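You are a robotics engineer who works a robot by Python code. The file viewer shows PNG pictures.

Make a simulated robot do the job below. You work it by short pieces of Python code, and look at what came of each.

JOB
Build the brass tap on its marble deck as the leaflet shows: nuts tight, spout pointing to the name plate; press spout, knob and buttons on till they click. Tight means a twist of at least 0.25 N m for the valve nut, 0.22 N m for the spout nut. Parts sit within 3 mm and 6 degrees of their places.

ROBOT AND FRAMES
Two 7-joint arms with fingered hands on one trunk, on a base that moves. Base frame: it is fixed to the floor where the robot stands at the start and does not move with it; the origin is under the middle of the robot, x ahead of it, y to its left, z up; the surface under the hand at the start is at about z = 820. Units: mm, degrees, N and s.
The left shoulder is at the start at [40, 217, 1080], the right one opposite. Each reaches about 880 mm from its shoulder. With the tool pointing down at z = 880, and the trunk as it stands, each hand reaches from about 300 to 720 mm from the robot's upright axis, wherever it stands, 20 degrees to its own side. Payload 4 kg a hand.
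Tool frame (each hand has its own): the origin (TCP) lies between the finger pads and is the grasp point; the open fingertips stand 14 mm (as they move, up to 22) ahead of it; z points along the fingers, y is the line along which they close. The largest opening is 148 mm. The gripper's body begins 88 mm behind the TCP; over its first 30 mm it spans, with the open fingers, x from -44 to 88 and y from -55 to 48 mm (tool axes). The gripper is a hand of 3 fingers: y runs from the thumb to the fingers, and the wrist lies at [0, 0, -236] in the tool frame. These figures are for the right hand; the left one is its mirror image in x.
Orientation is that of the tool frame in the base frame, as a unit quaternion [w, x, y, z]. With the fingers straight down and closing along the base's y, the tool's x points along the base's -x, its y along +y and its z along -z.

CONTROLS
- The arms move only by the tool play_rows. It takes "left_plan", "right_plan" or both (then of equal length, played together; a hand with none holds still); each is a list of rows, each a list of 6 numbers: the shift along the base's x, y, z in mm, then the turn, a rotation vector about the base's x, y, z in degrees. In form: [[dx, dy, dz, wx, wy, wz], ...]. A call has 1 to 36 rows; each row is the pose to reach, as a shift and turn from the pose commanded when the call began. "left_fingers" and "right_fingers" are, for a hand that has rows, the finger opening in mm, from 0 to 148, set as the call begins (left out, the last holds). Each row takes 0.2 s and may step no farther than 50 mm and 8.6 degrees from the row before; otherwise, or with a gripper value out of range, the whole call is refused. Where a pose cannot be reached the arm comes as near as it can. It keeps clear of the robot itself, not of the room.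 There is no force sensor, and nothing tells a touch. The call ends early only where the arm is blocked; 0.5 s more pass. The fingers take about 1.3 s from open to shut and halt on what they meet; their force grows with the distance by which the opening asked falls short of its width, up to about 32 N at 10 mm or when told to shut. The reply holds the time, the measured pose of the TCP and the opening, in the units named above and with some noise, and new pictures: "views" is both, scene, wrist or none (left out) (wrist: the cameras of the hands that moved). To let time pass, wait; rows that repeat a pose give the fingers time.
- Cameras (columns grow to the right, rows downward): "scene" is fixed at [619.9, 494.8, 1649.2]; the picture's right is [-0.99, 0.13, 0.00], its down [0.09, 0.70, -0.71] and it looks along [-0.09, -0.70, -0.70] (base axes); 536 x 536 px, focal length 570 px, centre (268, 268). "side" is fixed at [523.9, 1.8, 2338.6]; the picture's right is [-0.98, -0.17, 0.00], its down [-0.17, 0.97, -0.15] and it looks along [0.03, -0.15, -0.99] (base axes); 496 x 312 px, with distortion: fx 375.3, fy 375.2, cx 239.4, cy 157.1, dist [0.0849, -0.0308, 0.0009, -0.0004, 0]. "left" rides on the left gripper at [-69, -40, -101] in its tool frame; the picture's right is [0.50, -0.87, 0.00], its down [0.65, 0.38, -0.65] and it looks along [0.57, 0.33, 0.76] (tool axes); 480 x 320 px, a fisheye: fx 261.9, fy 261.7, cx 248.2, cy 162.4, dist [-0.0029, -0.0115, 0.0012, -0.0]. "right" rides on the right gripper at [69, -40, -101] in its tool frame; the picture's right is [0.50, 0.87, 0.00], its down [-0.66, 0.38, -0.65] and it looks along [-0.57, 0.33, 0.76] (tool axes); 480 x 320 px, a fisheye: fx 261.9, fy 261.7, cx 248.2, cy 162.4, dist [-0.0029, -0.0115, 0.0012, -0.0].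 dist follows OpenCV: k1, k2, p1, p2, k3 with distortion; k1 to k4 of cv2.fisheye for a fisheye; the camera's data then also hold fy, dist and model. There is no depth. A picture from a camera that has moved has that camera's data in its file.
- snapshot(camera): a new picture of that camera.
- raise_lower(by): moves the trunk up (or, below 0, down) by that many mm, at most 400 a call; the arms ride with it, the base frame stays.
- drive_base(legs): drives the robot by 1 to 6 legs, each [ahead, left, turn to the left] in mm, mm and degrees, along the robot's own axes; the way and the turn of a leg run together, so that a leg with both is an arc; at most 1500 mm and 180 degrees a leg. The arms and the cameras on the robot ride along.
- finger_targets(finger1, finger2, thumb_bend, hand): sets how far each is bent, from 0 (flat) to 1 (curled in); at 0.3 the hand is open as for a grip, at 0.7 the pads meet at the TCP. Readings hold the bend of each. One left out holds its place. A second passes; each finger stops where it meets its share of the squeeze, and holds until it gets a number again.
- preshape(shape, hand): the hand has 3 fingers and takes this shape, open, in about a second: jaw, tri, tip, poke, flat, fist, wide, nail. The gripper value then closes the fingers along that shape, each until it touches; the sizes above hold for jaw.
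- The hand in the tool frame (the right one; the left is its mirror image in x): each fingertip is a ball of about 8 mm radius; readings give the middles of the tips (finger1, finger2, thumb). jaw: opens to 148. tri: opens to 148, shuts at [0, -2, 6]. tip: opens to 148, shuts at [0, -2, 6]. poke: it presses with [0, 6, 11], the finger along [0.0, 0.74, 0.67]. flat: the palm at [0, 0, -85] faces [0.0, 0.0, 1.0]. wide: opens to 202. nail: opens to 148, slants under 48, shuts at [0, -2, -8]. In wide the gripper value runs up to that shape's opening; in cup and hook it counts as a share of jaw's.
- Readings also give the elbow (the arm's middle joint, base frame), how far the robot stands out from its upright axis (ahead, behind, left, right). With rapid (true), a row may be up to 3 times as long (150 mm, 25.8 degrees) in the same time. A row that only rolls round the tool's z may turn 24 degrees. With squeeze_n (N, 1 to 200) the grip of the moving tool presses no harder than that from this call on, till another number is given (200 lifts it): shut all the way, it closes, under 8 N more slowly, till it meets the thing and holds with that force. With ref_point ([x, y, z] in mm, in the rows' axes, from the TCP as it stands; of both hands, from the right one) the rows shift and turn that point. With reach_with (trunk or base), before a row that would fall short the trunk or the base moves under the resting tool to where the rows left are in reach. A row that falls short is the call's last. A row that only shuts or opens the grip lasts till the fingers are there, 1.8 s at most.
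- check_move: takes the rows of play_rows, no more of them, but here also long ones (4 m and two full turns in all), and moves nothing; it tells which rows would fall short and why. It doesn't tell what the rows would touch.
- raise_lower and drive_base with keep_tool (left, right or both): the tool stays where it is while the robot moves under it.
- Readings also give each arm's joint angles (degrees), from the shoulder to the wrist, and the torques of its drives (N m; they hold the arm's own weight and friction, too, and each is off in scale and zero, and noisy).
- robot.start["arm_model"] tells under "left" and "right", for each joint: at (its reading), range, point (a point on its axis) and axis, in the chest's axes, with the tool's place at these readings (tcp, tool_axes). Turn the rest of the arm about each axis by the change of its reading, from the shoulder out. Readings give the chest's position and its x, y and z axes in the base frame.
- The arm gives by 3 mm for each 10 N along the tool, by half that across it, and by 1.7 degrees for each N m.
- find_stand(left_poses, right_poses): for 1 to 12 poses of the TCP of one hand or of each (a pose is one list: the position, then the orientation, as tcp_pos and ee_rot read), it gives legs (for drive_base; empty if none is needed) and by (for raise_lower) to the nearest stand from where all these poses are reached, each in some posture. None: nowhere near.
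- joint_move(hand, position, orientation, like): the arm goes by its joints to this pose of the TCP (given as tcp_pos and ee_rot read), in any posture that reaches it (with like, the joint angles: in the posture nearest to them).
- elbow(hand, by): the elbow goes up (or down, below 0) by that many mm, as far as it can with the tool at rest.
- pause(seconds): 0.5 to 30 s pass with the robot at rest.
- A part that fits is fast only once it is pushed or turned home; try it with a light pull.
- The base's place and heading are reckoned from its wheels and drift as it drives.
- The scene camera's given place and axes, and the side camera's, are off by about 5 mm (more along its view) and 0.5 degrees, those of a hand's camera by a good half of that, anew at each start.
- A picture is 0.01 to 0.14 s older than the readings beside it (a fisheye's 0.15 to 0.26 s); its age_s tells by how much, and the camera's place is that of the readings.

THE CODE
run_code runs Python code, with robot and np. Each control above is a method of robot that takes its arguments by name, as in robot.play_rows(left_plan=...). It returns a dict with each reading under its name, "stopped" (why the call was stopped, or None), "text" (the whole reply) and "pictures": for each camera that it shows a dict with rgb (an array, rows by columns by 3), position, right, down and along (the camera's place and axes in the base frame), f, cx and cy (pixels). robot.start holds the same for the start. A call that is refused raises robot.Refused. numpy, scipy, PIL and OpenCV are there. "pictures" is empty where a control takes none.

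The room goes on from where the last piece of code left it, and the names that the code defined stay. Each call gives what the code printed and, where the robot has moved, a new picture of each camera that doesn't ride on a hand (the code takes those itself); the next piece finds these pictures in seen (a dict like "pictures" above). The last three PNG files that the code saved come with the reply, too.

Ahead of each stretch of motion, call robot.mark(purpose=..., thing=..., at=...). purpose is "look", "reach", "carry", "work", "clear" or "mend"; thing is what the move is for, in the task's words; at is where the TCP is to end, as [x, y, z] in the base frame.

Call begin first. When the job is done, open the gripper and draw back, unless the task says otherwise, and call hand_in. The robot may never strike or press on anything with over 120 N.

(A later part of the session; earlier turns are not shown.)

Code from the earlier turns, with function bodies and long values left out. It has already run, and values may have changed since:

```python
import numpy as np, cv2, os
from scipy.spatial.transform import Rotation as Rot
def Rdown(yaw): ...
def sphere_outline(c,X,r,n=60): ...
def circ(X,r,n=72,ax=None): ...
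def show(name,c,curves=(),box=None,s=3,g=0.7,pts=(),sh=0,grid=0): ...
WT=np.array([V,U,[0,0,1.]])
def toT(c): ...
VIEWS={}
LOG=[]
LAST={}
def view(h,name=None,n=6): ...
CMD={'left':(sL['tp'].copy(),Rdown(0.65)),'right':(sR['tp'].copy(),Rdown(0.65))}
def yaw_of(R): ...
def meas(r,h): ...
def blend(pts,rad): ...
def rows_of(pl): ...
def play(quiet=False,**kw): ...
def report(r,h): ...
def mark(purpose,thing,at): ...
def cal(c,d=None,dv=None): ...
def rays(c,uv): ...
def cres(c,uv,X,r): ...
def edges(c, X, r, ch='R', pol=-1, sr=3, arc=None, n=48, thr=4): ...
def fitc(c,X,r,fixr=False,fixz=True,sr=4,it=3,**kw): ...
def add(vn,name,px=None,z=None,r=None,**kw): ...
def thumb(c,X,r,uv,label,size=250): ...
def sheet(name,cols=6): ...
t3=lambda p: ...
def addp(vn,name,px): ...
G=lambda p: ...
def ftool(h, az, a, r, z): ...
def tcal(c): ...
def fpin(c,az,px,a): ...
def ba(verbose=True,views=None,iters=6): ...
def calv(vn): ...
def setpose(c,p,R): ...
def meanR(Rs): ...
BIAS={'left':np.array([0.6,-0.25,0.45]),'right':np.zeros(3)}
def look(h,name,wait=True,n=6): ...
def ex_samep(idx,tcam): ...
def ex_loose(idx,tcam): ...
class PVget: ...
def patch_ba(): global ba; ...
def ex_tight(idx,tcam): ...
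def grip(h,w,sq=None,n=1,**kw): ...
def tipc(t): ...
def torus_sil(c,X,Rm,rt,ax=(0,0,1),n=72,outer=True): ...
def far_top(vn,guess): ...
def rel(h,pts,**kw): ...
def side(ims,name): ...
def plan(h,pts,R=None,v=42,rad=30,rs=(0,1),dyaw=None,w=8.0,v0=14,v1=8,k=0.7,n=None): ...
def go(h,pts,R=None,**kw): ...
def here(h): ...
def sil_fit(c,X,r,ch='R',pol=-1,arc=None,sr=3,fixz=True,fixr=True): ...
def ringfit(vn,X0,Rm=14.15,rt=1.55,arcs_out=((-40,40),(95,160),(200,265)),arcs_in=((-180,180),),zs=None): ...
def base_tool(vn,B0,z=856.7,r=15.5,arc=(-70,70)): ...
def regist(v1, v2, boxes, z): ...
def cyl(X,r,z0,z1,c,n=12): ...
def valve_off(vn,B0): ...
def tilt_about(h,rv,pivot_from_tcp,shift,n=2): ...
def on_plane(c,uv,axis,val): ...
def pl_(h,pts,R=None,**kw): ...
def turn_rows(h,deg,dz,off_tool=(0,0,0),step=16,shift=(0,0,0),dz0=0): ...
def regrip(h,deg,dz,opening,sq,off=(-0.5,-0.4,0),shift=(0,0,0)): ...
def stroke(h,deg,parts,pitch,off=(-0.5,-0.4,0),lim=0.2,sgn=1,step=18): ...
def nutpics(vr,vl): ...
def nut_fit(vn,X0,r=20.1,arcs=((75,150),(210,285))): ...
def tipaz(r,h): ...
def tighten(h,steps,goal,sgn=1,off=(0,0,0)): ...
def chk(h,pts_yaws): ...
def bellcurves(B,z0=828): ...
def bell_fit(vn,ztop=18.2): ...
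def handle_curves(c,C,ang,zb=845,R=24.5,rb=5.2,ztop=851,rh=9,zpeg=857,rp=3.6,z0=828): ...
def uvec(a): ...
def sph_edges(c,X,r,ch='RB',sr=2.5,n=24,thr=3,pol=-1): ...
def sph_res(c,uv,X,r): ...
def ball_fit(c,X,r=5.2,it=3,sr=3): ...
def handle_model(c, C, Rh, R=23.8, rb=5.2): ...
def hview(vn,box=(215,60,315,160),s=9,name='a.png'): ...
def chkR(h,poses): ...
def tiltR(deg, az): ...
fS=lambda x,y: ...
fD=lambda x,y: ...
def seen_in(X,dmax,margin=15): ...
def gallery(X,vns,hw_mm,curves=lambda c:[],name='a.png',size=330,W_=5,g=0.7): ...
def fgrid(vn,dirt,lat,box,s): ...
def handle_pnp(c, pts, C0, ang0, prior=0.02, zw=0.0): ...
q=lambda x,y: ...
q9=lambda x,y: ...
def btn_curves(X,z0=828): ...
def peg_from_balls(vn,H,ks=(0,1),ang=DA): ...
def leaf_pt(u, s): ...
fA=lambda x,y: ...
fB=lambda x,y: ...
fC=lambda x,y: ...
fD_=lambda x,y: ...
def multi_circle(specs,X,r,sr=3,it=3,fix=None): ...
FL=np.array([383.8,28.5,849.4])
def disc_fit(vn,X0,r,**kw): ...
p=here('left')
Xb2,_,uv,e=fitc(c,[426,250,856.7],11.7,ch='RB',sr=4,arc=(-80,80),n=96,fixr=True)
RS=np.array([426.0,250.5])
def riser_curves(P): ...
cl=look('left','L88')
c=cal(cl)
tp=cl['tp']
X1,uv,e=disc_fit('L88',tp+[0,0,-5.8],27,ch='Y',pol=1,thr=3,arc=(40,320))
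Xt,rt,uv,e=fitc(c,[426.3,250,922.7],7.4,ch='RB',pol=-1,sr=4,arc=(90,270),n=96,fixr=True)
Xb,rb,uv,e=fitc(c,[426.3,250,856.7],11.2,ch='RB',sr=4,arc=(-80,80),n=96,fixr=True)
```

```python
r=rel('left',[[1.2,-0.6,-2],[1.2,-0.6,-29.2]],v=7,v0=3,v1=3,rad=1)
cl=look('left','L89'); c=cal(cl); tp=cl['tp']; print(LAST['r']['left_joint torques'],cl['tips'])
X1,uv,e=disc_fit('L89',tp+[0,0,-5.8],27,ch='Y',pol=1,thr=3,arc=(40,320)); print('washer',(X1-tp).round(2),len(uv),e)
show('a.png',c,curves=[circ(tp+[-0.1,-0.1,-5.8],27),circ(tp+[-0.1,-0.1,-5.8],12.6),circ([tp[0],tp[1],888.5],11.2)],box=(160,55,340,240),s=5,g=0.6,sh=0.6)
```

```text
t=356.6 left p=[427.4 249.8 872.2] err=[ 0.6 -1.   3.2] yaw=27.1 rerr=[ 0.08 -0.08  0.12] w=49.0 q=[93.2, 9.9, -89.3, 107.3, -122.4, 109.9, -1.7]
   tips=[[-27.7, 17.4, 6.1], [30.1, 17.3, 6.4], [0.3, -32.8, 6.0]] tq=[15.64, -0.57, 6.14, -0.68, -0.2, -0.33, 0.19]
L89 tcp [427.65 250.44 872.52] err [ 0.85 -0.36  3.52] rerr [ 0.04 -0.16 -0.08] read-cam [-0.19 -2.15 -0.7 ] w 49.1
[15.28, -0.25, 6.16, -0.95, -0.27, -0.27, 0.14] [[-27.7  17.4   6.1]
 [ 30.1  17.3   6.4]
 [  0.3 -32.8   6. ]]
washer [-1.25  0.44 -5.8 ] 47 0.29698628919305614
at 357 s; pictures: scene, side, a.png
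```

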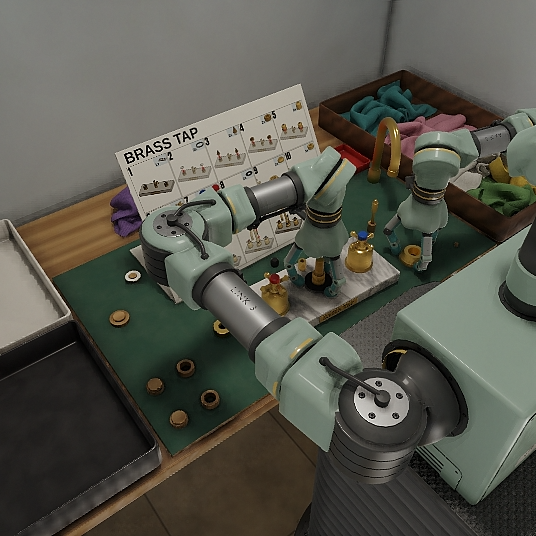

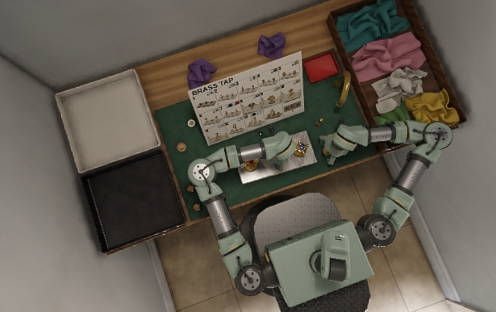

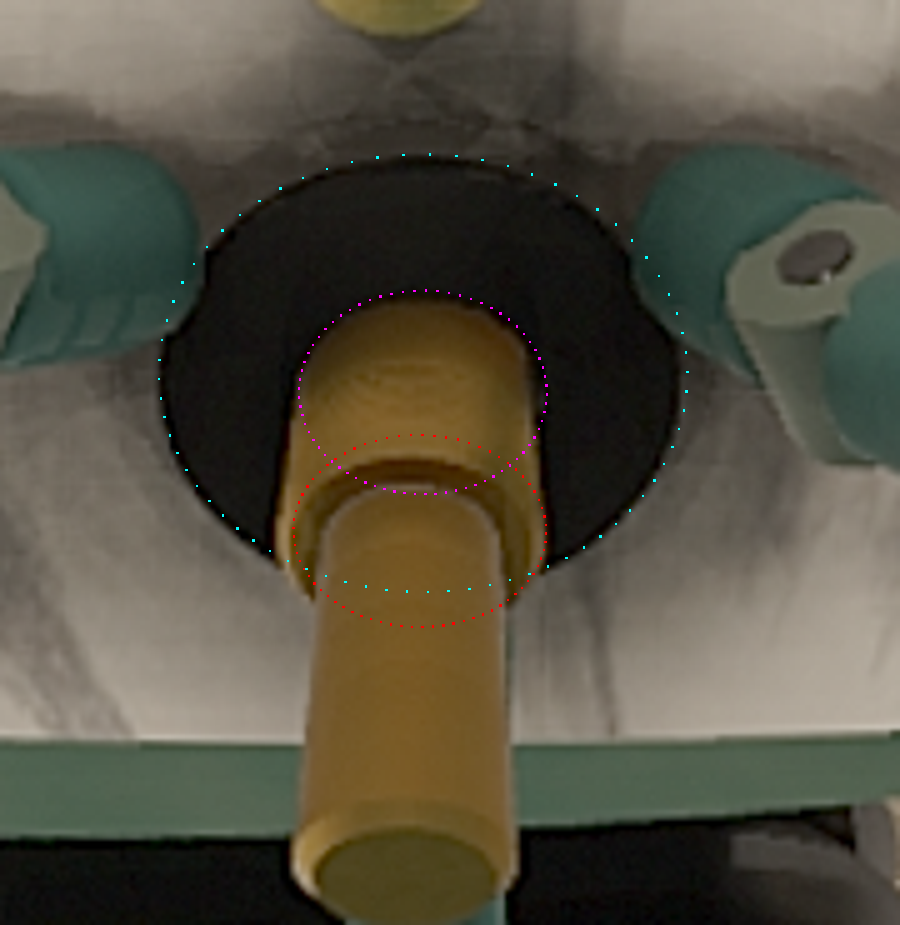

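```python
mark('clear','black washer',[427,250,965])
r=play(left=[(np.array([0,0,2.5]),np.zeros(3))]*3,left_fingers=60)
cl=look('left','L90'); c=cal(cl); tp=cl['tp']
X1,uv,e=disc_fit('L90',[426,250.5,859],27,ch='Y',pol=1,thr=3,arc=(-130,130)); print('washer',X1.round(2),len(uv),e)
X2,r2,uv,e=fitc(c,X1,27,ch='Y',pol=1,thr=3,arc=(-130,130),n=96); print(X2.round(2),r2,e)
show('a.png',c,curves=[circ(X1,27),circ(X1,12.6)],box=(160,55,340,240),s=5,g=0.6,sh=0.6)
NL=np.array([459.1,448.9,841.8])
print(seen_in(NL,230,20))
gallery(NL-[0,0,6],['L42','L43','L47','L48','L75','L9','R29','S8'],32,lambda c:[circ(NL,17.6,40),circ(NL,8,30),circ([*NL[:2],829],17.6,48)],'b.png',size=400,W_=4,g=0.6)
```

```text
t=358.2 left p=[427.3 249.7 872.7] err=[ 0.5 -1.1  1.2] yaw=26.9 rerr=[-0.16  0.17 -0.1 ] w=59.5 q=[93.3, 10.0, -89.2, 107.3, -122.2, 109.9, -1.7]
   tips=[[-32.6, 18.7, 5.9], [33.0, 18.5, 6.8], [-0.2, -37.9, 5.8]] tq=[17.14, 1.02, 8.02, -0.15, -0.17, 0.0, 0.22]
L90 tcp [426.54 249.46 872.35] err [-0.26 -1.34  0.85] rerr [-0.12  0.14 -0.05] read-cam [ 1.22 -0.25  0.25] w 60.1
washer [425.57 249.93 859.  ] 68 0.3439577761179673
[425.48 249.93 859.  ] 27.081403141653105 0.33053280337368346
[(165, 'L43', 44), (198, 'L42', 35), (206, 'R16', 41), (211, 'L9', 54), (211, 'R15', 40), (213, 'L20', 53), (213, 'L21', 53), (217, 'L10', 52), (217, 'R14', 38), (220, 'L76', 61), (221, 'L77', 61), (226, 'R24', 48), (227, 'L48', 61), (227, 'L49', 61), (229, 'R29', 50)]
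at 359 s; pictures: scene, side, a.png, b.png
```

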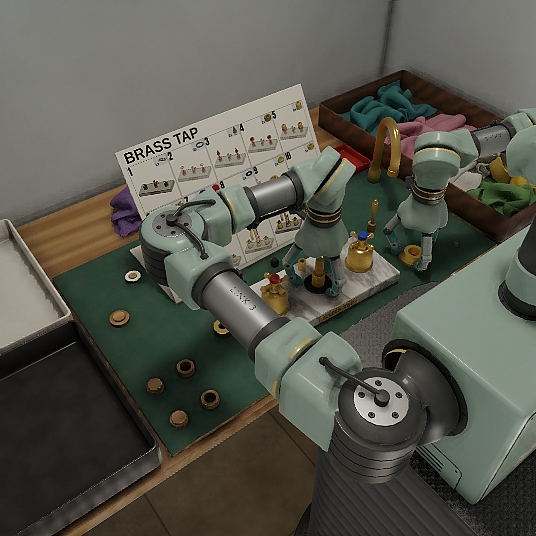

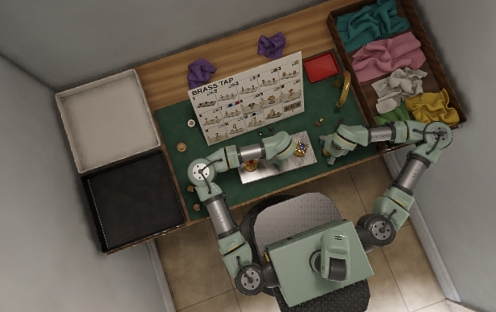

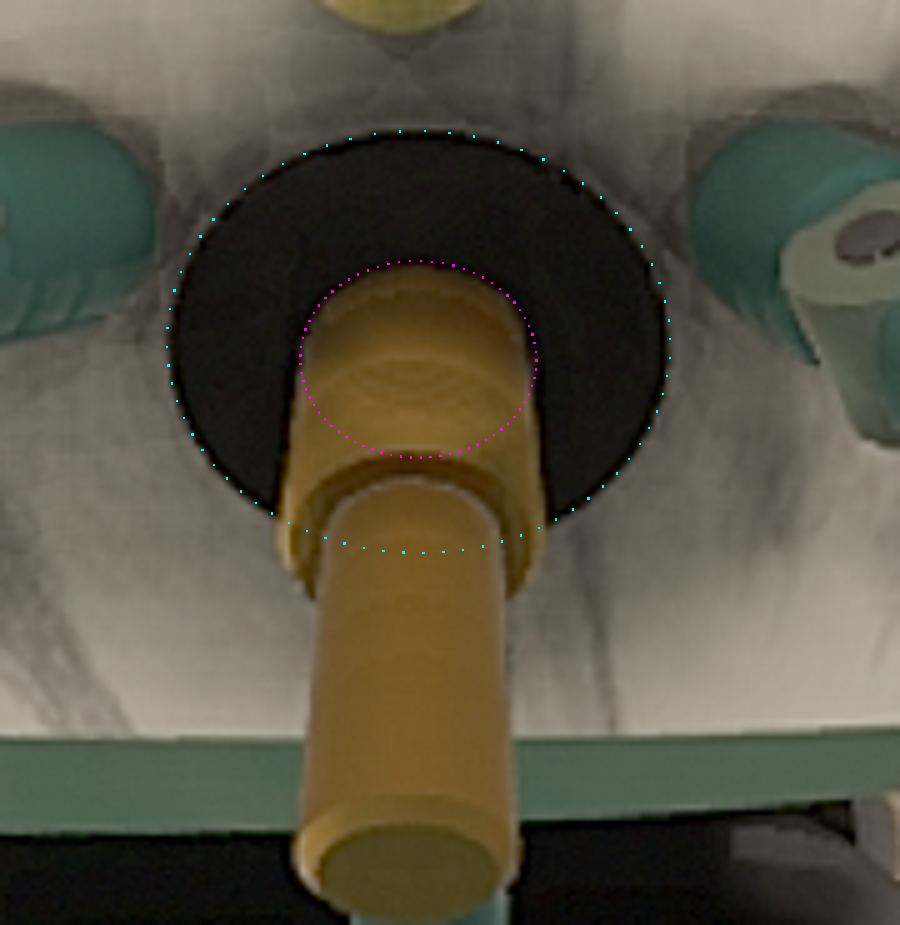

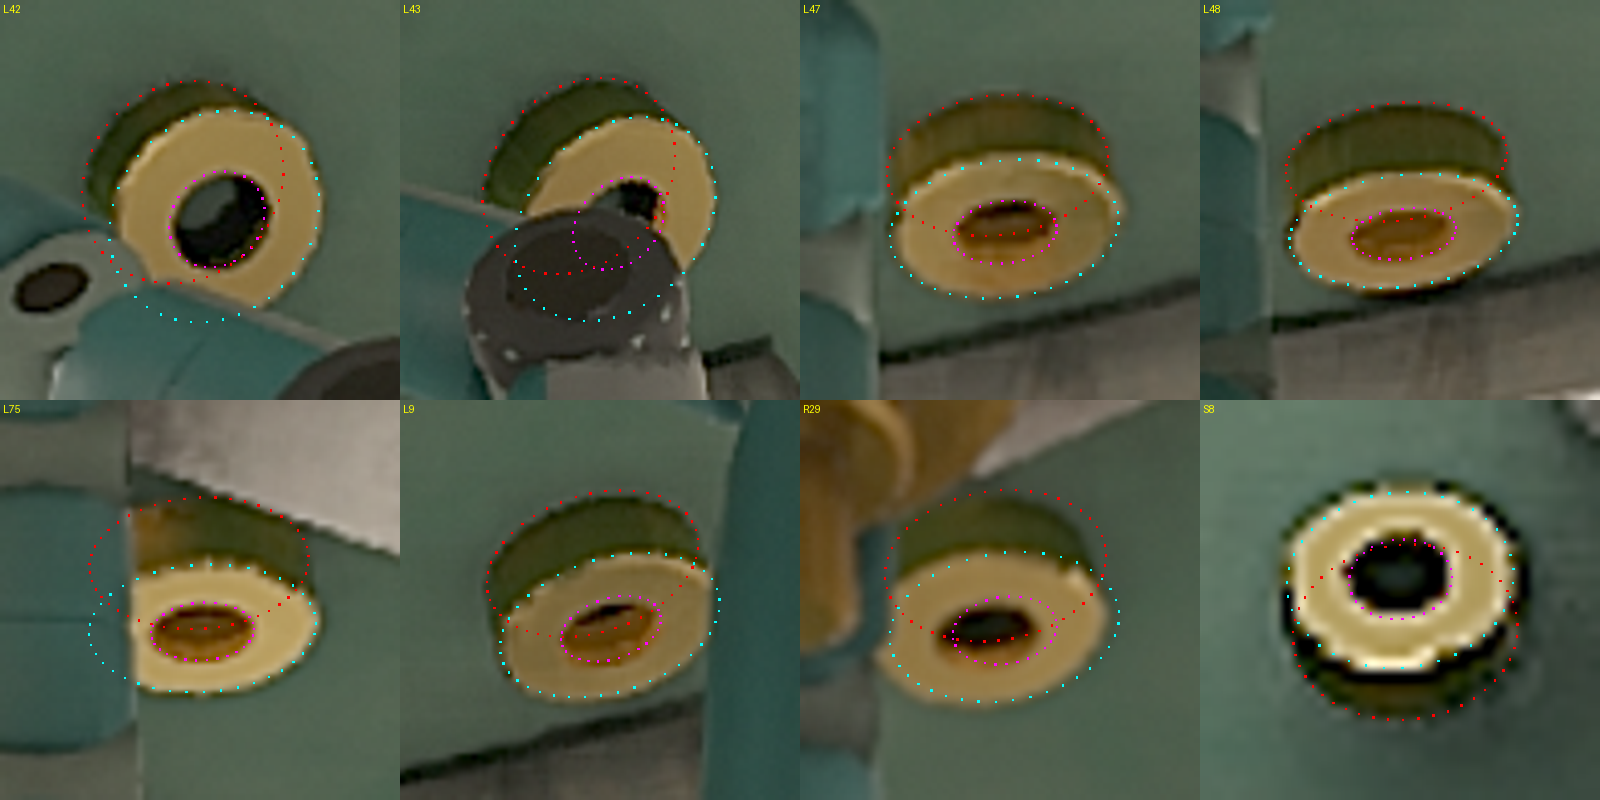

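```python
RS=np.array([425.7,250.3])
mark('carry','flange',[RS[0],RS[1],874])
pL=here('left'); pR=here('right')
pll=pl_('left',[[pL[0],pL[1],968],[445,400,972],[NL[0],NL[1]+5,950],[NL[0],NL[1],872]],dyaw=153,rs=(0.27,0.8),w=17,v=38,v0=12,v1=6,rad=22)
of=Rot.from_euler('z',27,degrees=True).as_matrix()@np.array([-1.5,0,0])
plr=pl_('right',[[pR[0],pR[1],925],[392,80,970],[RS[0]-of[0]+1,RS[1]-of[1],974],[RS[0]-of[0]+1,RS[1]-of[1],952]],dyaw=27,rs=(0.25,0.85),v=30,v0=6,v1=6,rad=25)
print(len(pll),len(plr))
N=max(len(pll),len(plr))
for i in range(N):
    a=CMD['left'][0]+pll[min(i,len(pll)-1)][0]; b=CMD['right'][0]+plr[min(i,len(plr)-1)][0]; print(i,a.round(),b.round(),round(np.linalg.norm((a-b)[:2])))
print(robot.check_move(left_plan=rows_of(pll+[pll[-1]]*(N-len(pll))),right_plan=rows_of(plr+[plr[-1]]*(N-len(plr))))['text'])
```

```text
17 15
0 [427. 251. 883.] [387.  29. 848.] 225
1 [427. 251. 906.] [387.  29. 859.] 225
2 [427. 251. 943.] [387.  29. 880.] 225
3 [429. 268. 967.] [387.  30. 909.] 241
4 [431. 289. 968.] [389.  42. 934.] 250
5 [434. 310. 969.] [391.  63. 953.] 251
6 [436. 331. 969.] [395.  88. 967.] 247
7 [439. 352. 970.] [401. 116. 969.] 240
8 [441. 373. 970.] [406. 143. 970.] 232
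9 [444. 394. 970.] [412. 171. 971.] 225
10 [448. 415. 966.] [418. 199. 971.] 217
11 [453. 434. 958.] [424. 227. 972.] 209
12 [457. 450. 946.] [428. 247. 966.] 205
13 [458. 453. 911.] [429. 251. 956.] 204
14 [458. 452. 889.] [429. 251. 951.] 202
15 [458. 451. 877.] [429. 251. 951.] 202
16 [458. 450. 871.] [429. 251. 951.] 201
every row is in reach
left fingertips at the last pose, as now bent (base frame): [[585.0, -156.0, 866.0], [618.0, -213.0, 866.0], [651.0, -156.0, 866.0]]
right fingertips at the last pose, as now bent (base frame): [[411.0, -273.0, 946.0], [414.0, -216.0, 946.0], [460.0, -248.0, 945.0]]
at 359 s; pictures: scene, side
```

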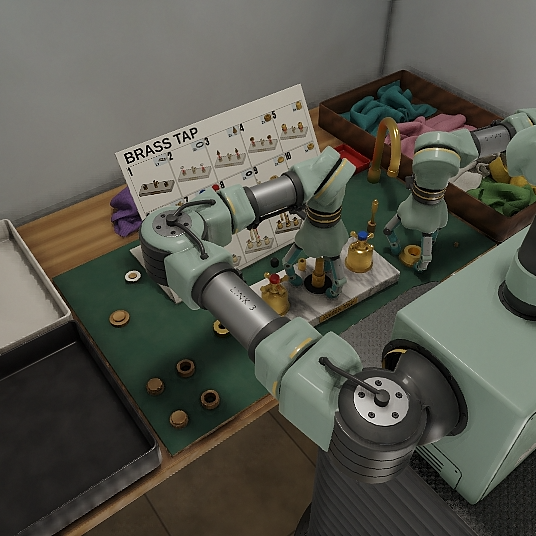

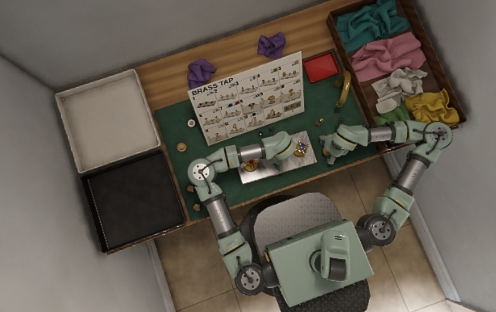

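```python
r=play(left=pll,right=plr,rapid=True)
cr=look('right','R47'); cl=look('left','L91',wait=False)
c=cal(cr); tp=cr['tp']; print(tipc(cr['tips']))
Xf,rf,uv,e=fitc(c,tp+[-1.4,-0.7,5.1],12.4,ch='R',pol=1,n=96); print('flange hole',(Xf-tp).round(2),rf,e)
X1,uv,e=disc_fit('R47',[*RS,859],27,ch='Y',pol=1,thr=3,arc=(-60,60)); print('washer',(X1-tp).round(2),X1.round(2),len(uv),e)
i1=show(None,c,curves=[circ(Xf,20),circ(Xf,12.4),circ(Xf-[0,0,12.4],28),circ(X1,27),circ([*RS,859],11.5)],box=(160,30,340,215),s=5,sh=0.6)
Xn,rn,uv,e=fitc(cal(cl),NL,17.6,ch='RB',n=96,arc=(70,290)); print('nut',Xn.round(2),(Xn-cl['tp']).round(2),rn,e)
i2=show(None,cal(cl),curves=[circ(Xn,rn),circ(Xn,8)],box=(160,30,340,215),s=5,sh=0.6)
side([i1,i2],'a.png')
```

```text
t=363.6 left p=[459.8 450.5 871.3] err=[ 1.4 -0.   0.1] yaw=-179.9 rerr=[ 0.   -0.    0.09] w=60.1 q=[79.3, 38.7, -70.5, 116.7, -141.0, 132.8, 116.8]
   tips=[[-33.5, 18.6, 6.2], [33.0, 18.5, 6.8], [-0.2, -37.9, 5.8]] tq=[15.92, 0.77, 7.4, 0.32, -0.14, 0.05, 0.22]
t=363.6 right p=[424.9 251.1 951.2] err=[-4.4 -0.4  0.6] yaw=146.8 rerr=[-0.14  0.08 -0.15] w=0.0 q=[103.1, 19.1, -86.1, 112.0, -113.1, 113.8, -0.1]
   tips=[[6.5, 4.0, 5.8], [-6.5, 4.2, 6.5], [-0.1, -4.7, 6.2]] tq=[17.32, 0.28, 6.21, -1.95, 0.0, 0.0, -0.05]
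R47 tcp [425.67 251.74 951.77] err [-3.56  0.26  1.17] rerr [-0.16  0.13 -0.12] read-cam [ 1.01  0.03 -0.62] w 0.0
L91 tcp [460.44 449.19 871.55] err [ 2.04 -1.31  0.35] rerr [-0.01 -0.09  0.06] read-cam [-1.16  1.05 -0.92] w 60.1
(array([-0.031,  2.101,  6.167]), np.float64(-1.198729822148044))
flange hole [-13.35  -0.25   5.1 ] 13.025099346088785 0.37149107168087137
washer [ -0.26  -0.21 -92.77] [425.42 251.53 859.  ] 33 0.14960270985199253
nut [459.39 448.43 841.8 ] [ -1.06  -0.76 -29.75] 17.662964499930442 0.3163459847077015
at 364 s; pictures: scene, side, a.png
```

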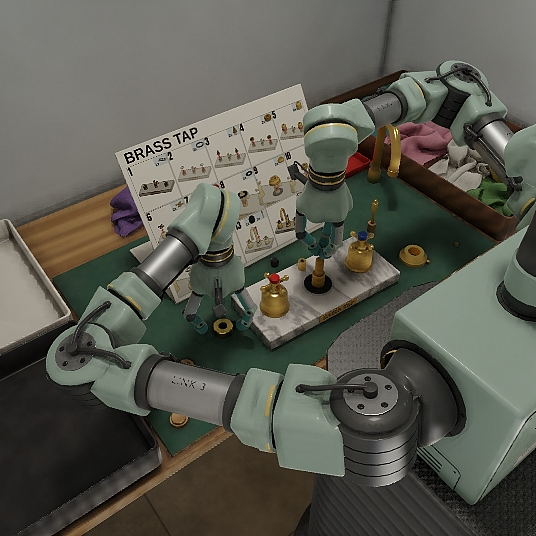

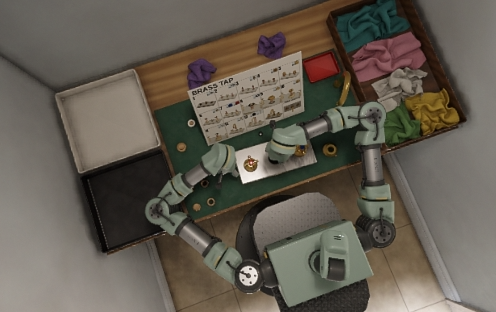

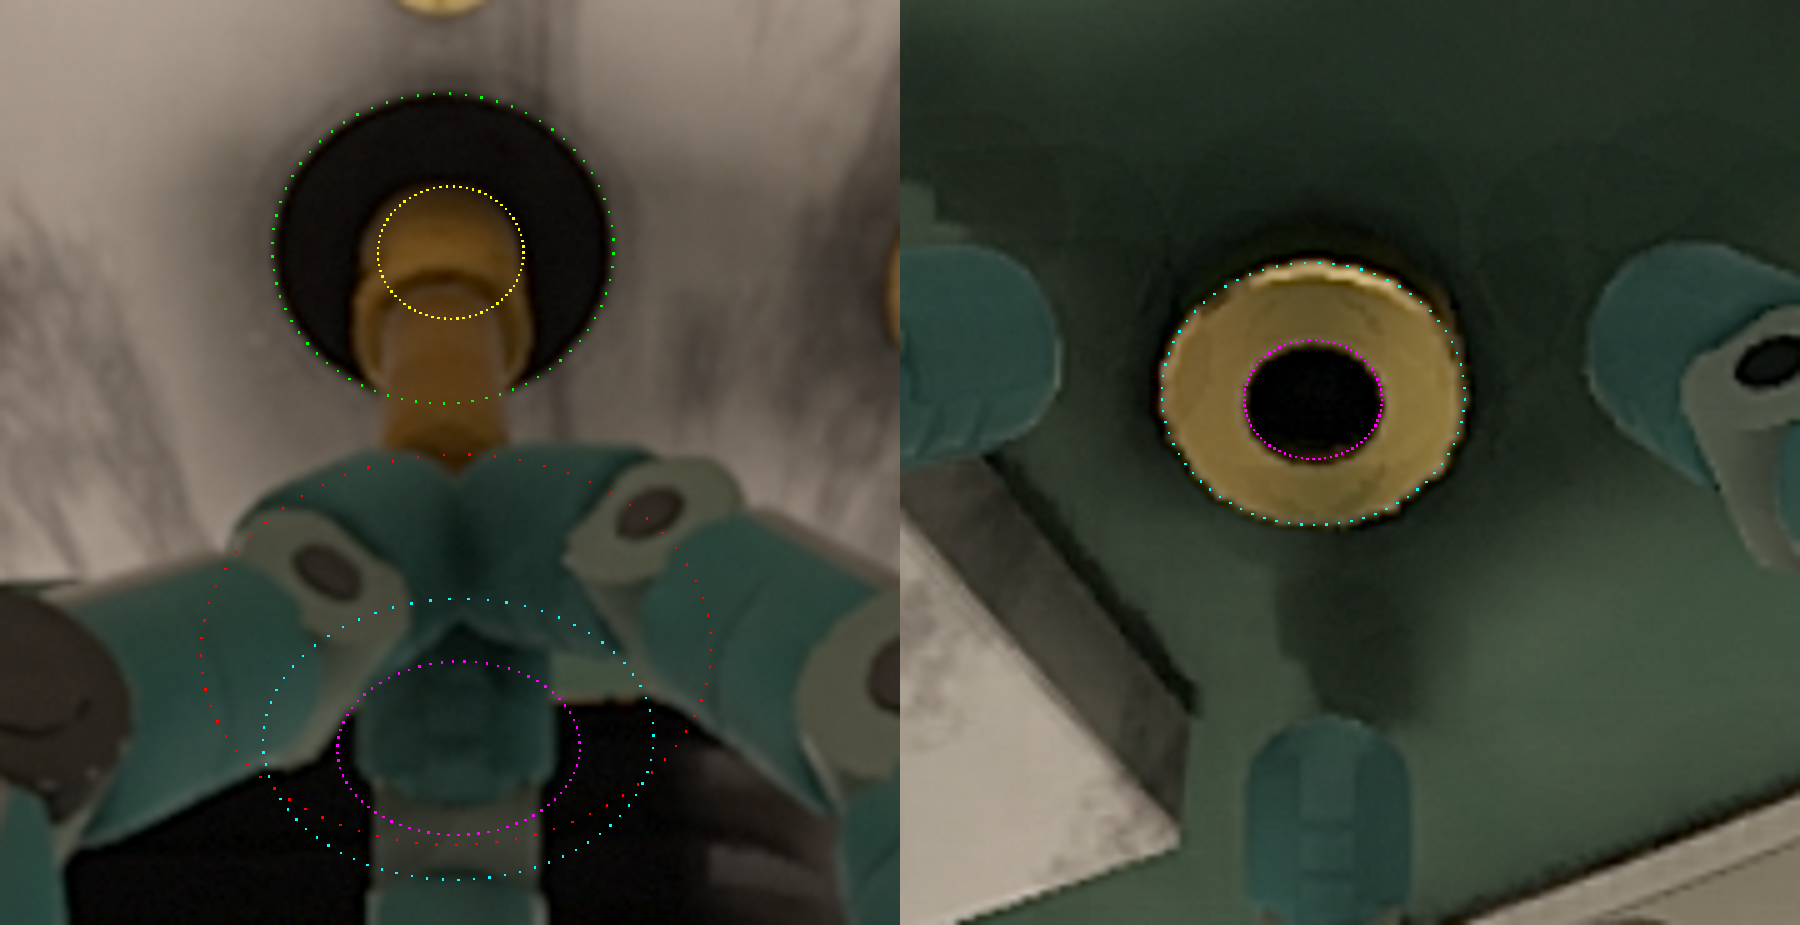

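```python
for r in LOG[-9:]: print(r['time'],r['right_width'],r['right_fingertips'],(WT@np.array(r['right_tcp_pos'])).round(1))
s=view('scene','S13')
gallery(FL-[0,0,10],['S8','S13'],48,lambda c:[circ(FL,20,40),circ(FL,12.3,30),circ([*FL[:2],837],28,48),circ([*FL[:2],829.5],28,48)],'a.png',size=600,W_=2,g=0.6)
bx=(160,55,340,215)
c=cal('R45'); P=[383.9,29.9]
show('b.png',c,curves=[circ([*P,849.4],20),circ([*P,836],28.2),circ([*P,829],28.2)],box=bx,s=6,g=0.35,sh=0.6)
```

```text
343.4 67.1 [[36.7, 21.1, 6.2], [-36.0, 20.9, 6.6], [0.6, -42.2, 6.3]] [383.6  27.3 843.8]
344.9 54.4 [[30.1, 17.1, 5.9], [-31.7, 18.5, 6.0], [-0.3, -33.9, 5.7]] [384.2  27.3 843.7]
346.2 50.4 [[28.8, 16.9, 6.1], [-29.2, 16.5, 5.7], [-0.2, -31.9, 5.9]] [385.5  27.8 843.9]
348.1 50.6 [[28.8, 16.9, 6.1], [-29.2, 16.5, 5.7], [-0.3, -31.2, 5.8]] [385.5  27.9 843.9]
352.8 50.6 [[28.4, 17.2, 4.6], [-29.2, 16.5, 5.7], [-0.3, -31.2, 5.8]] [385.6  27.3 843.9]
354.6 50.6 [[28.4, 17.2, 4.6], [-29.2, 16.5, 5.7], [-0.3, -31.2, 5.8]] [385.5  27.2 843.9]
356.6 50.6 [[28.4, 17.2, 4.6], [-29.2, 16.5, 5.7], [-0.3, -31.2, 5.8]] [385.5  27.2 844. ]
358.2 50.6 [[28.4, 17.2, 4.6], [-29.2, 16.5, 5.7], [-0.3, -31.2, 5.8]] [385.5  27.2 844. ]
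363.6 0.0 [[6.5, 4.0, 5.8], [-6.5, 4.2, 6.5], [-0.1, -4.7, 6.2]] [424.9 251.1 951.2]
at 364 s; pictures: a.png, b.png
```

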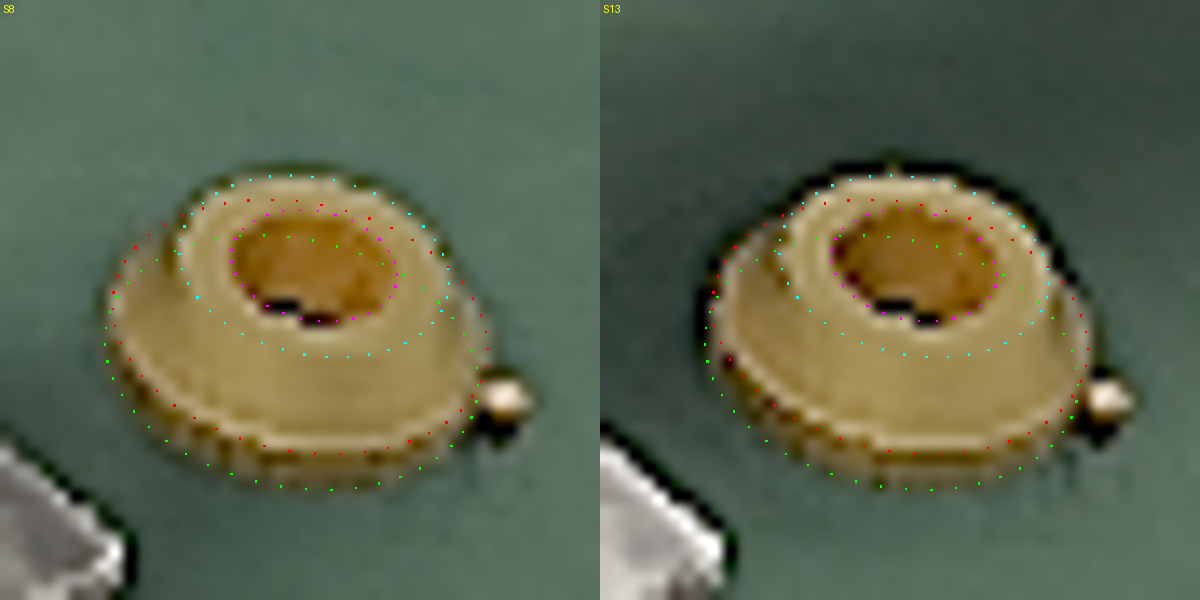

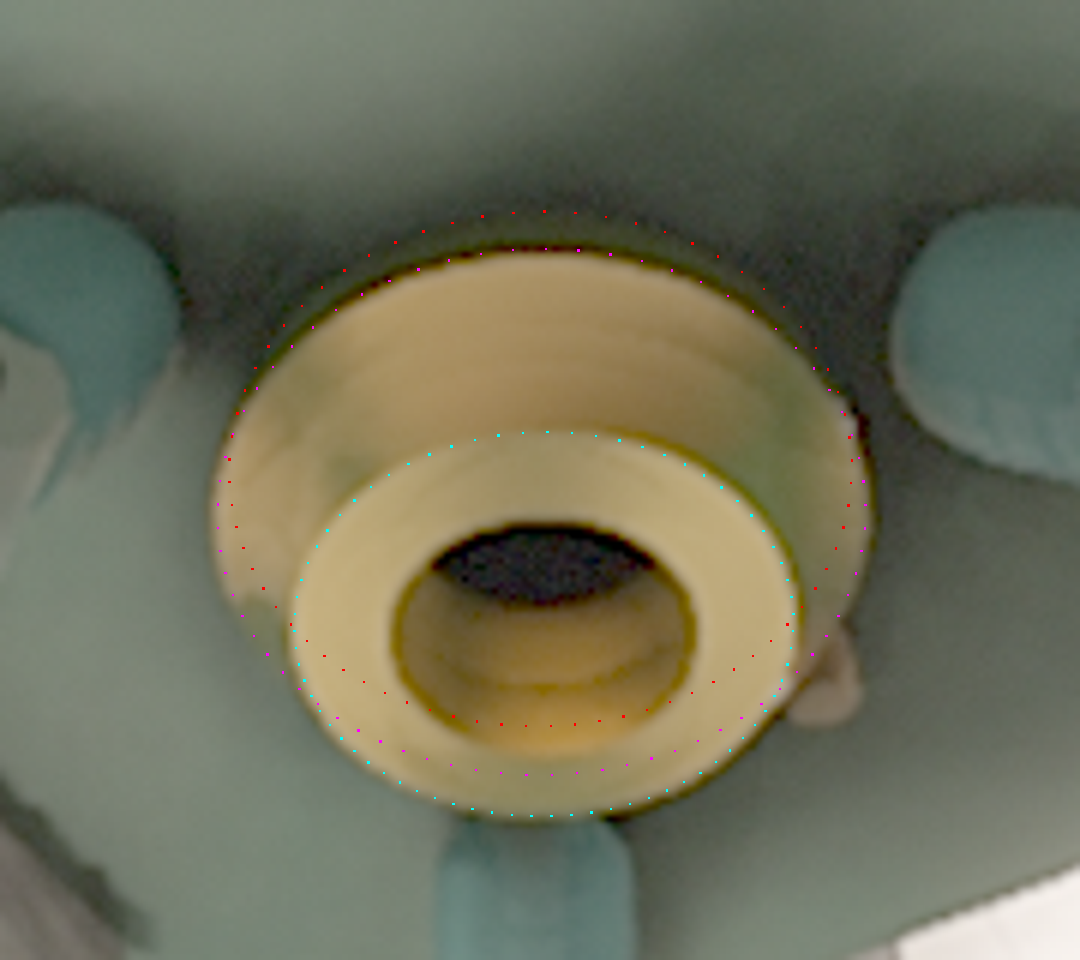

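```python
P=[383.9,29.0]
def flc(c): 
    return [np.vstack([circ([*P,z],r_,60) for z,r_ in ((849.4,20),(836,28.2),(829,28.2))])]
gallery(FL-[0,0,10],['R38','R37','L24','R30','L53','R34'],38,lambda c:[],'a.png',size=600,W_=3,g=0.6)
print([ (vn,round(d),a) for d,vn,a in seen_in(FL,520,20) if a>60])
```

```text
[('R38', 245, 64), ('L12', 424, 70), ('L13', 424, 70), ('L11', 425, 69), ('R17', 425, 70), ('L46', 427, 71), ('L28', 428, 69), ('L29', 428, 69), ('L45', 430, 70), ('L6', 430, 67), ('L7', 430, 67), ('L26', 435, 66), ('L27', 437, 66), ('L71', 443, 64), ('L72', 443, 64), ('L73', 443, 64), ('L74', 446, 63), ('L70', 447, 63), ('L69', 448, 63), ('L63', 449, 67), ('L44', 454, 63), ('L62', 455, 66), ('L68', 455, 61), ('L61', 456, 65), ('L60', 462, 63)]
at 364 s; pictures: a.png
```

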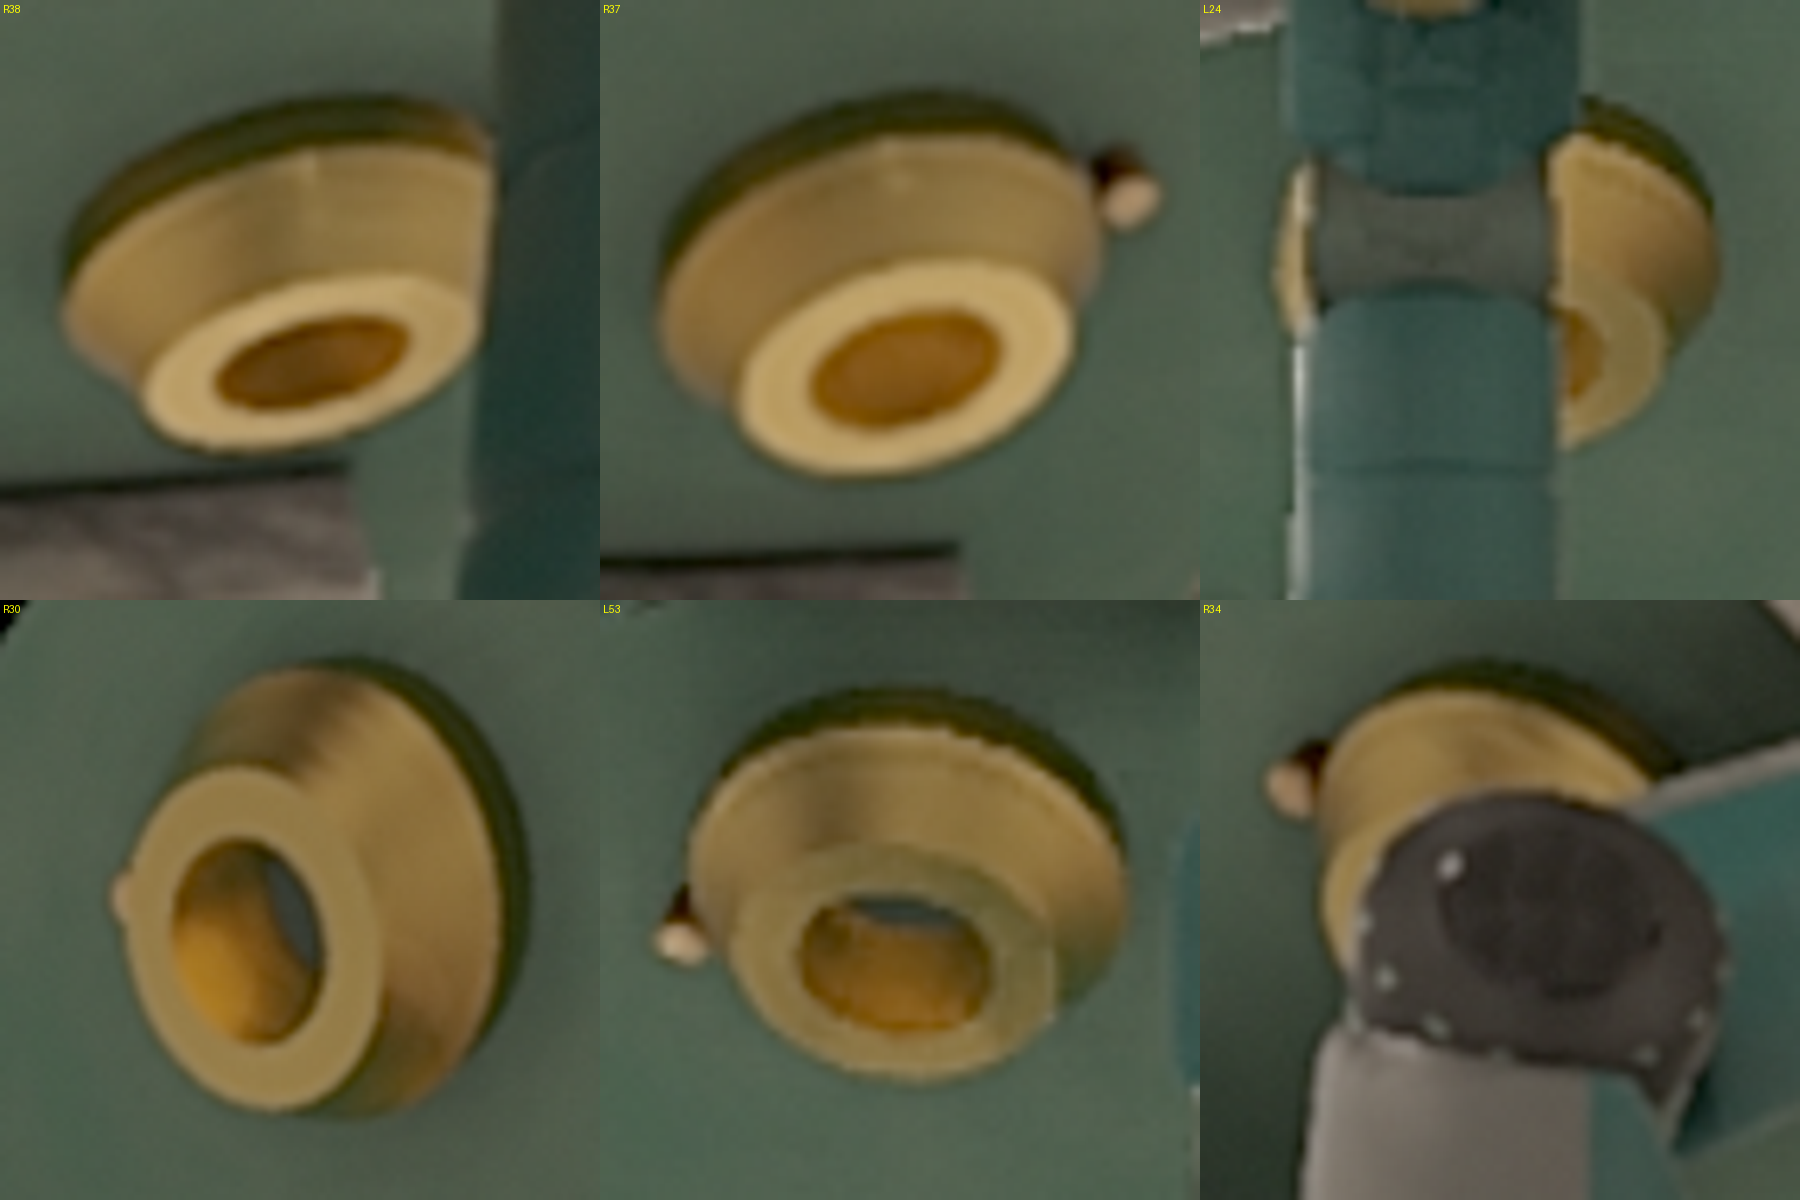

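```python
mark('mend','flange',[384,29.5,843])
pR=here('right'); Tf=np.array([386.2,29.3,840.8])+BIAS['right']
plr=pl_('right',[[pR[0],pR[1]-8,968],[392,70,966],[Tf[0],Tf[1],930],Tf],dyaw=-12,rs=(0.1,0.7),v=42,v0=14,v1=3,rad=25)
dl=np.array([459.4,448.4,844.6])-VIEWS['L91']['tp']
pll=pl_('left',[here('left')+dl],v=6,v0=5,v1=3)
r=play(left=pll,right=plr,left_fingers=46,right_fingers=68,squeeze_n=14)
cr=look('right','R48'); cl=look('left','L92',wait=False)
Xf,rf,uv,e=fitc(cal(cr),FL,12.4,ch='R',pol=1,n=96); print('flange',Xf.round(2),(Xf-cr['tp']).round(2),rf,e)
Xn,rn,uv,e=fitc(cal(cl),NL,17.6,ch='RB',n=96,arc=(70,290)); print('nut',Xn.round(2),(Xn-cl['tp']).round(2),rn,e)
print(LAST['r']['right_joint torques'],LAST['r']['left_joint torques'])
side([show(None,cal(cl),curves=[circ(Xn,rn)],box=bx,s=5,g=0.55,sh=0.6),show(None,cal(cr),curves=[circ(Xf,20),circ([*Xf[:2],836],28.2)],box=bx,s=5,sh=0.6,g=0.55)],'a.png')
```

```text
t=367.5 left p=[457.  448.  845.2] err=[-0.3 -1.8  1. ] yaw=-179.9 rerr=[ 0.   -0.    0.09] w=45.6 q=[75.8, 38.7, -71.3, 116.9, -143.0, 130.2, 117.9]
   tips=[[-26.7, 15.9, 5.1], [26.4, 15.2, 5.9], [0.3, -30.8, 5.8]] tq=[15.83, 2.05, 7.6, 0.52, -0.04, 0.0, 0.12]
t=367.5 right p=[382.6  29.6 844.6] err=[-3.6  0.3  3.8] yaw=135.1 rerr=[ 0.14 -0.21  0.14] w=67.7 q=[92.5, 58.6, -94.1, 134.7, -124.4, 106.3, -2.2]
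   tips=[[36.4, 21.4, 5.9], [-35.8, 21.1, 5.7], [0.7, -42.0, 6.8]] tq=[10.47, -0.57, 4.04, -0.96, -0.04, -0.32, -0.09]
R48 tcp [382.76  29.95 844.84] err [-3.44  0.65  4.04] rerr [0.07 0.01 0.28] read-cam [ 2.13  0.65 -0.07] w 67.7
L92 tcp [458.87 448.36 845.29] err [ 1.51 -1.35  1.05] rerr [ 0.05 -0.07  0.08] read-cam [-3.04 -0.76 -0.49] w 45.6
flange [382.95  28.22 849.4 ] [ 0.19 -1.73  4.56] 12.465213127545923 0.11425386753220765
nut [459.47 448.77 841.8 ] [ 0.6   0.41 -3.49] 17.693329769278556 0.3294058687660726
[10.14, -0.6, 4.14, -0.79, -0.16, -0.33, -0.04] [16.23, 2.08, 7.41, 0.46, -0.03, 0.11, 0.18]
at 368 s; pictures: scene, side, a.png
```

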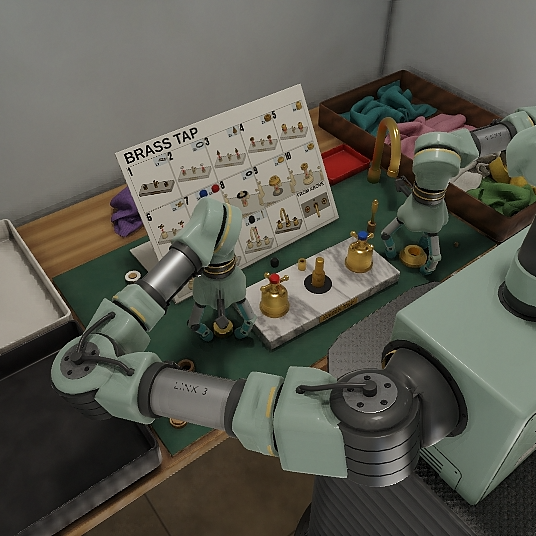

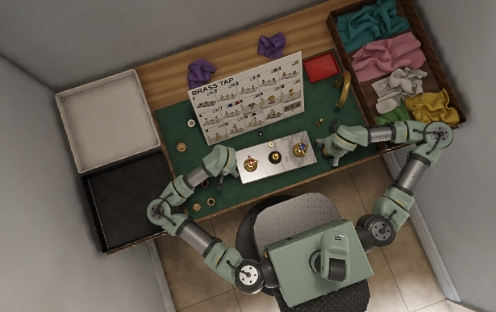

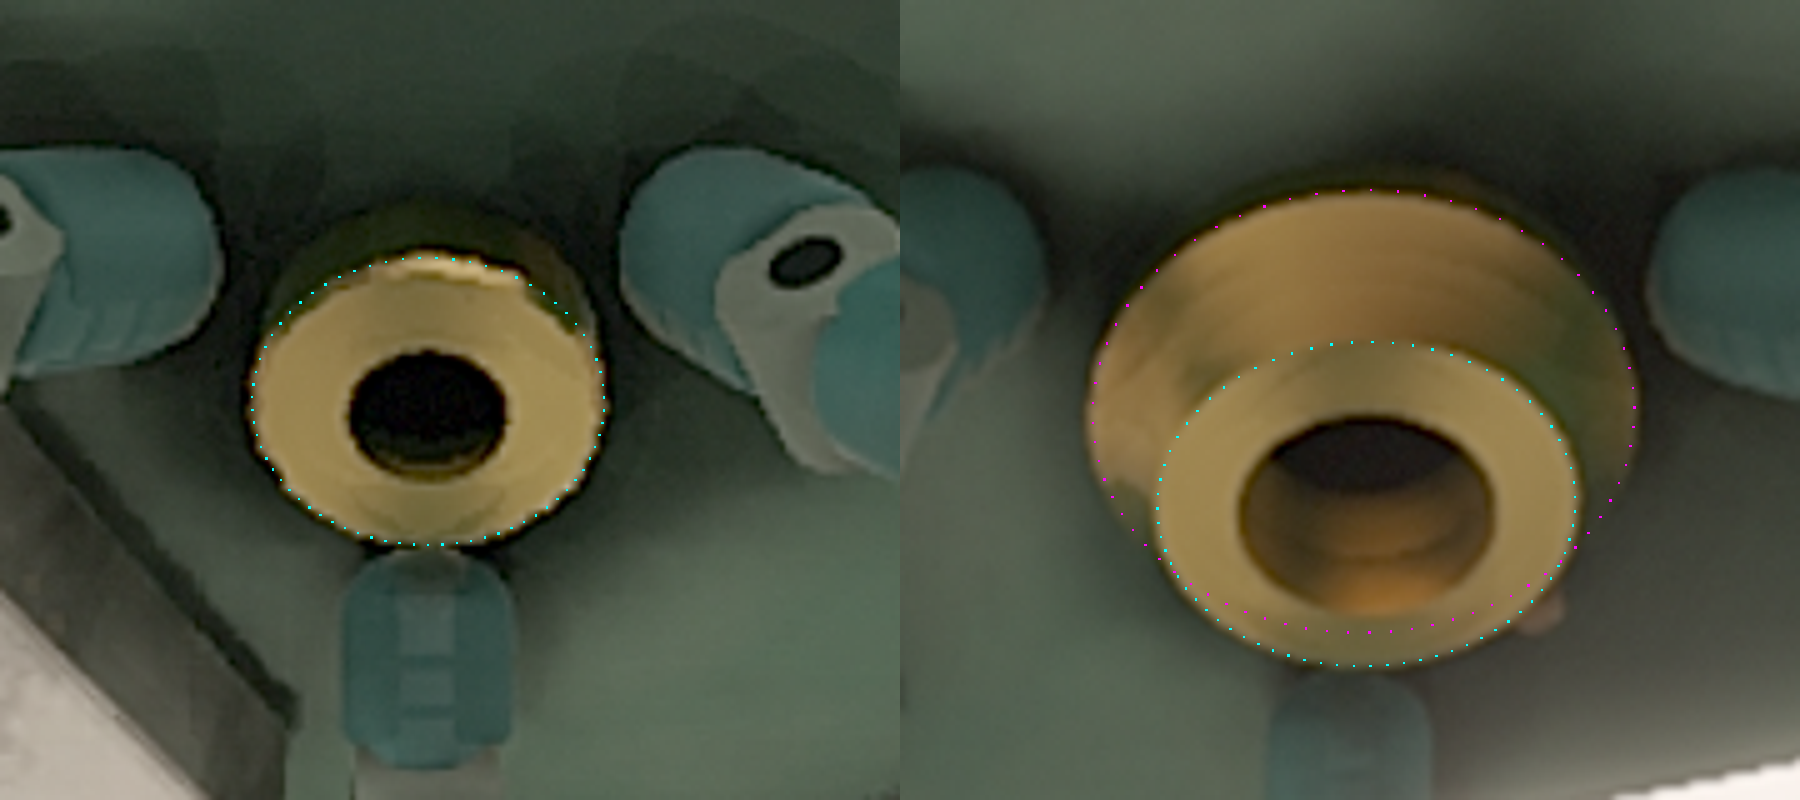

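```python
z=[(np.zeros(3),np.zeros(3))]
r=play(left=z,right=z,left_fingers=0,right_fingers=0,squeeze_n=14)
r=rel('right',[[0,0,14]],v=3.5,v0=3,v1=3,squeeze_n=14)
cr=look('right','R49'); print(cr['tips'],LAST['r']['right_joint torques'])
Xf,rf,uv,e=fitc(cal(cr),cr['tp']+[0,-1,4.5],12.4,ch='R',pol=1,n=96,sr=6); print('flange',Xf.round(2),(Xf-cr['tp']).round(2),rf,e)
show('a.png',cal(cr),curves=[circ(Xf,20),circ(Xf-[0,0,13.4],28.2)],box=bx,s=5,sh=0.6,g=0.55)
```

```text
t=369.7 left p=[457.1 448.5 844.8] err=[-0.3 -1.2  0.6] yaw=-179.9 rerr=[ 0.   -0.    0.09] w=30.6 q=[75.8, 38.8, -71.3, 116.9, -143.0, 130.2, 117.8]
   tips=[[-18.4, 11.0, 4.7], [19.8, 12.3, 6.5], [-0.4, -22.6, 6.4]] tq=[16.75, 1.39, 7.79, 0.51, -0.04, 0.13, 0.14]
t=369.7 right p=[382.9  30.1 844.3] err=[-3.3  0.8  3.5] yaw=135.3 rerr=[ 0.26 -0.2   0.3 ] w=50.6 q=[92.4, 58.6, -94.0, 134.7, -124.4, 106.1, -2.2]
   tips=[[31.7, 18.7, 5.0], [-27.9, 15.9, 4.8], [0.4, -32.2, 5.9]] tq=[10.12, 0.29, 4.16, -0.53, -0.22, -0.16, 0.01]
t=371.3 right p=[382.6  29.  855.9] err=[-3.6 -0.3  1.1] yaw=135.1 rerr=[0.11 0.02 0.14] w=41.3 q=[94.1, 58.8, -93.2, 134.7, -122.8, 107.4, -3.0]
   tips=[[26.1, 14.6, 5.6], [-22.0, 12.6, 4.5], [-0.6, -25.5, 5.1]] tq=[12.52, -0.43, 5.47, -0.7, 0.05, -0.07, -0.1]
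R49 tcp [382.92  29.01 856.62] err [-3.28 -0.29  1.82] rerr [0.12 0.02 0.14] read-cam [ 1.88  1.24 -0.37] w 40.3
[[ 24.5  14.1   4.9]
 [-22.   12.6   4.5]
 [ -0.6 -25.5   5.1]] [12.05, -0.99, 5.19, -0.91, 0.05, -0.07, -0.07]
flange [391.68  25.24 861.12] [ 8.75 -3.77  4.5 ] 11.028891317524277 0.130464898055809
at 372 s; pictures: scene, side, a.png
```

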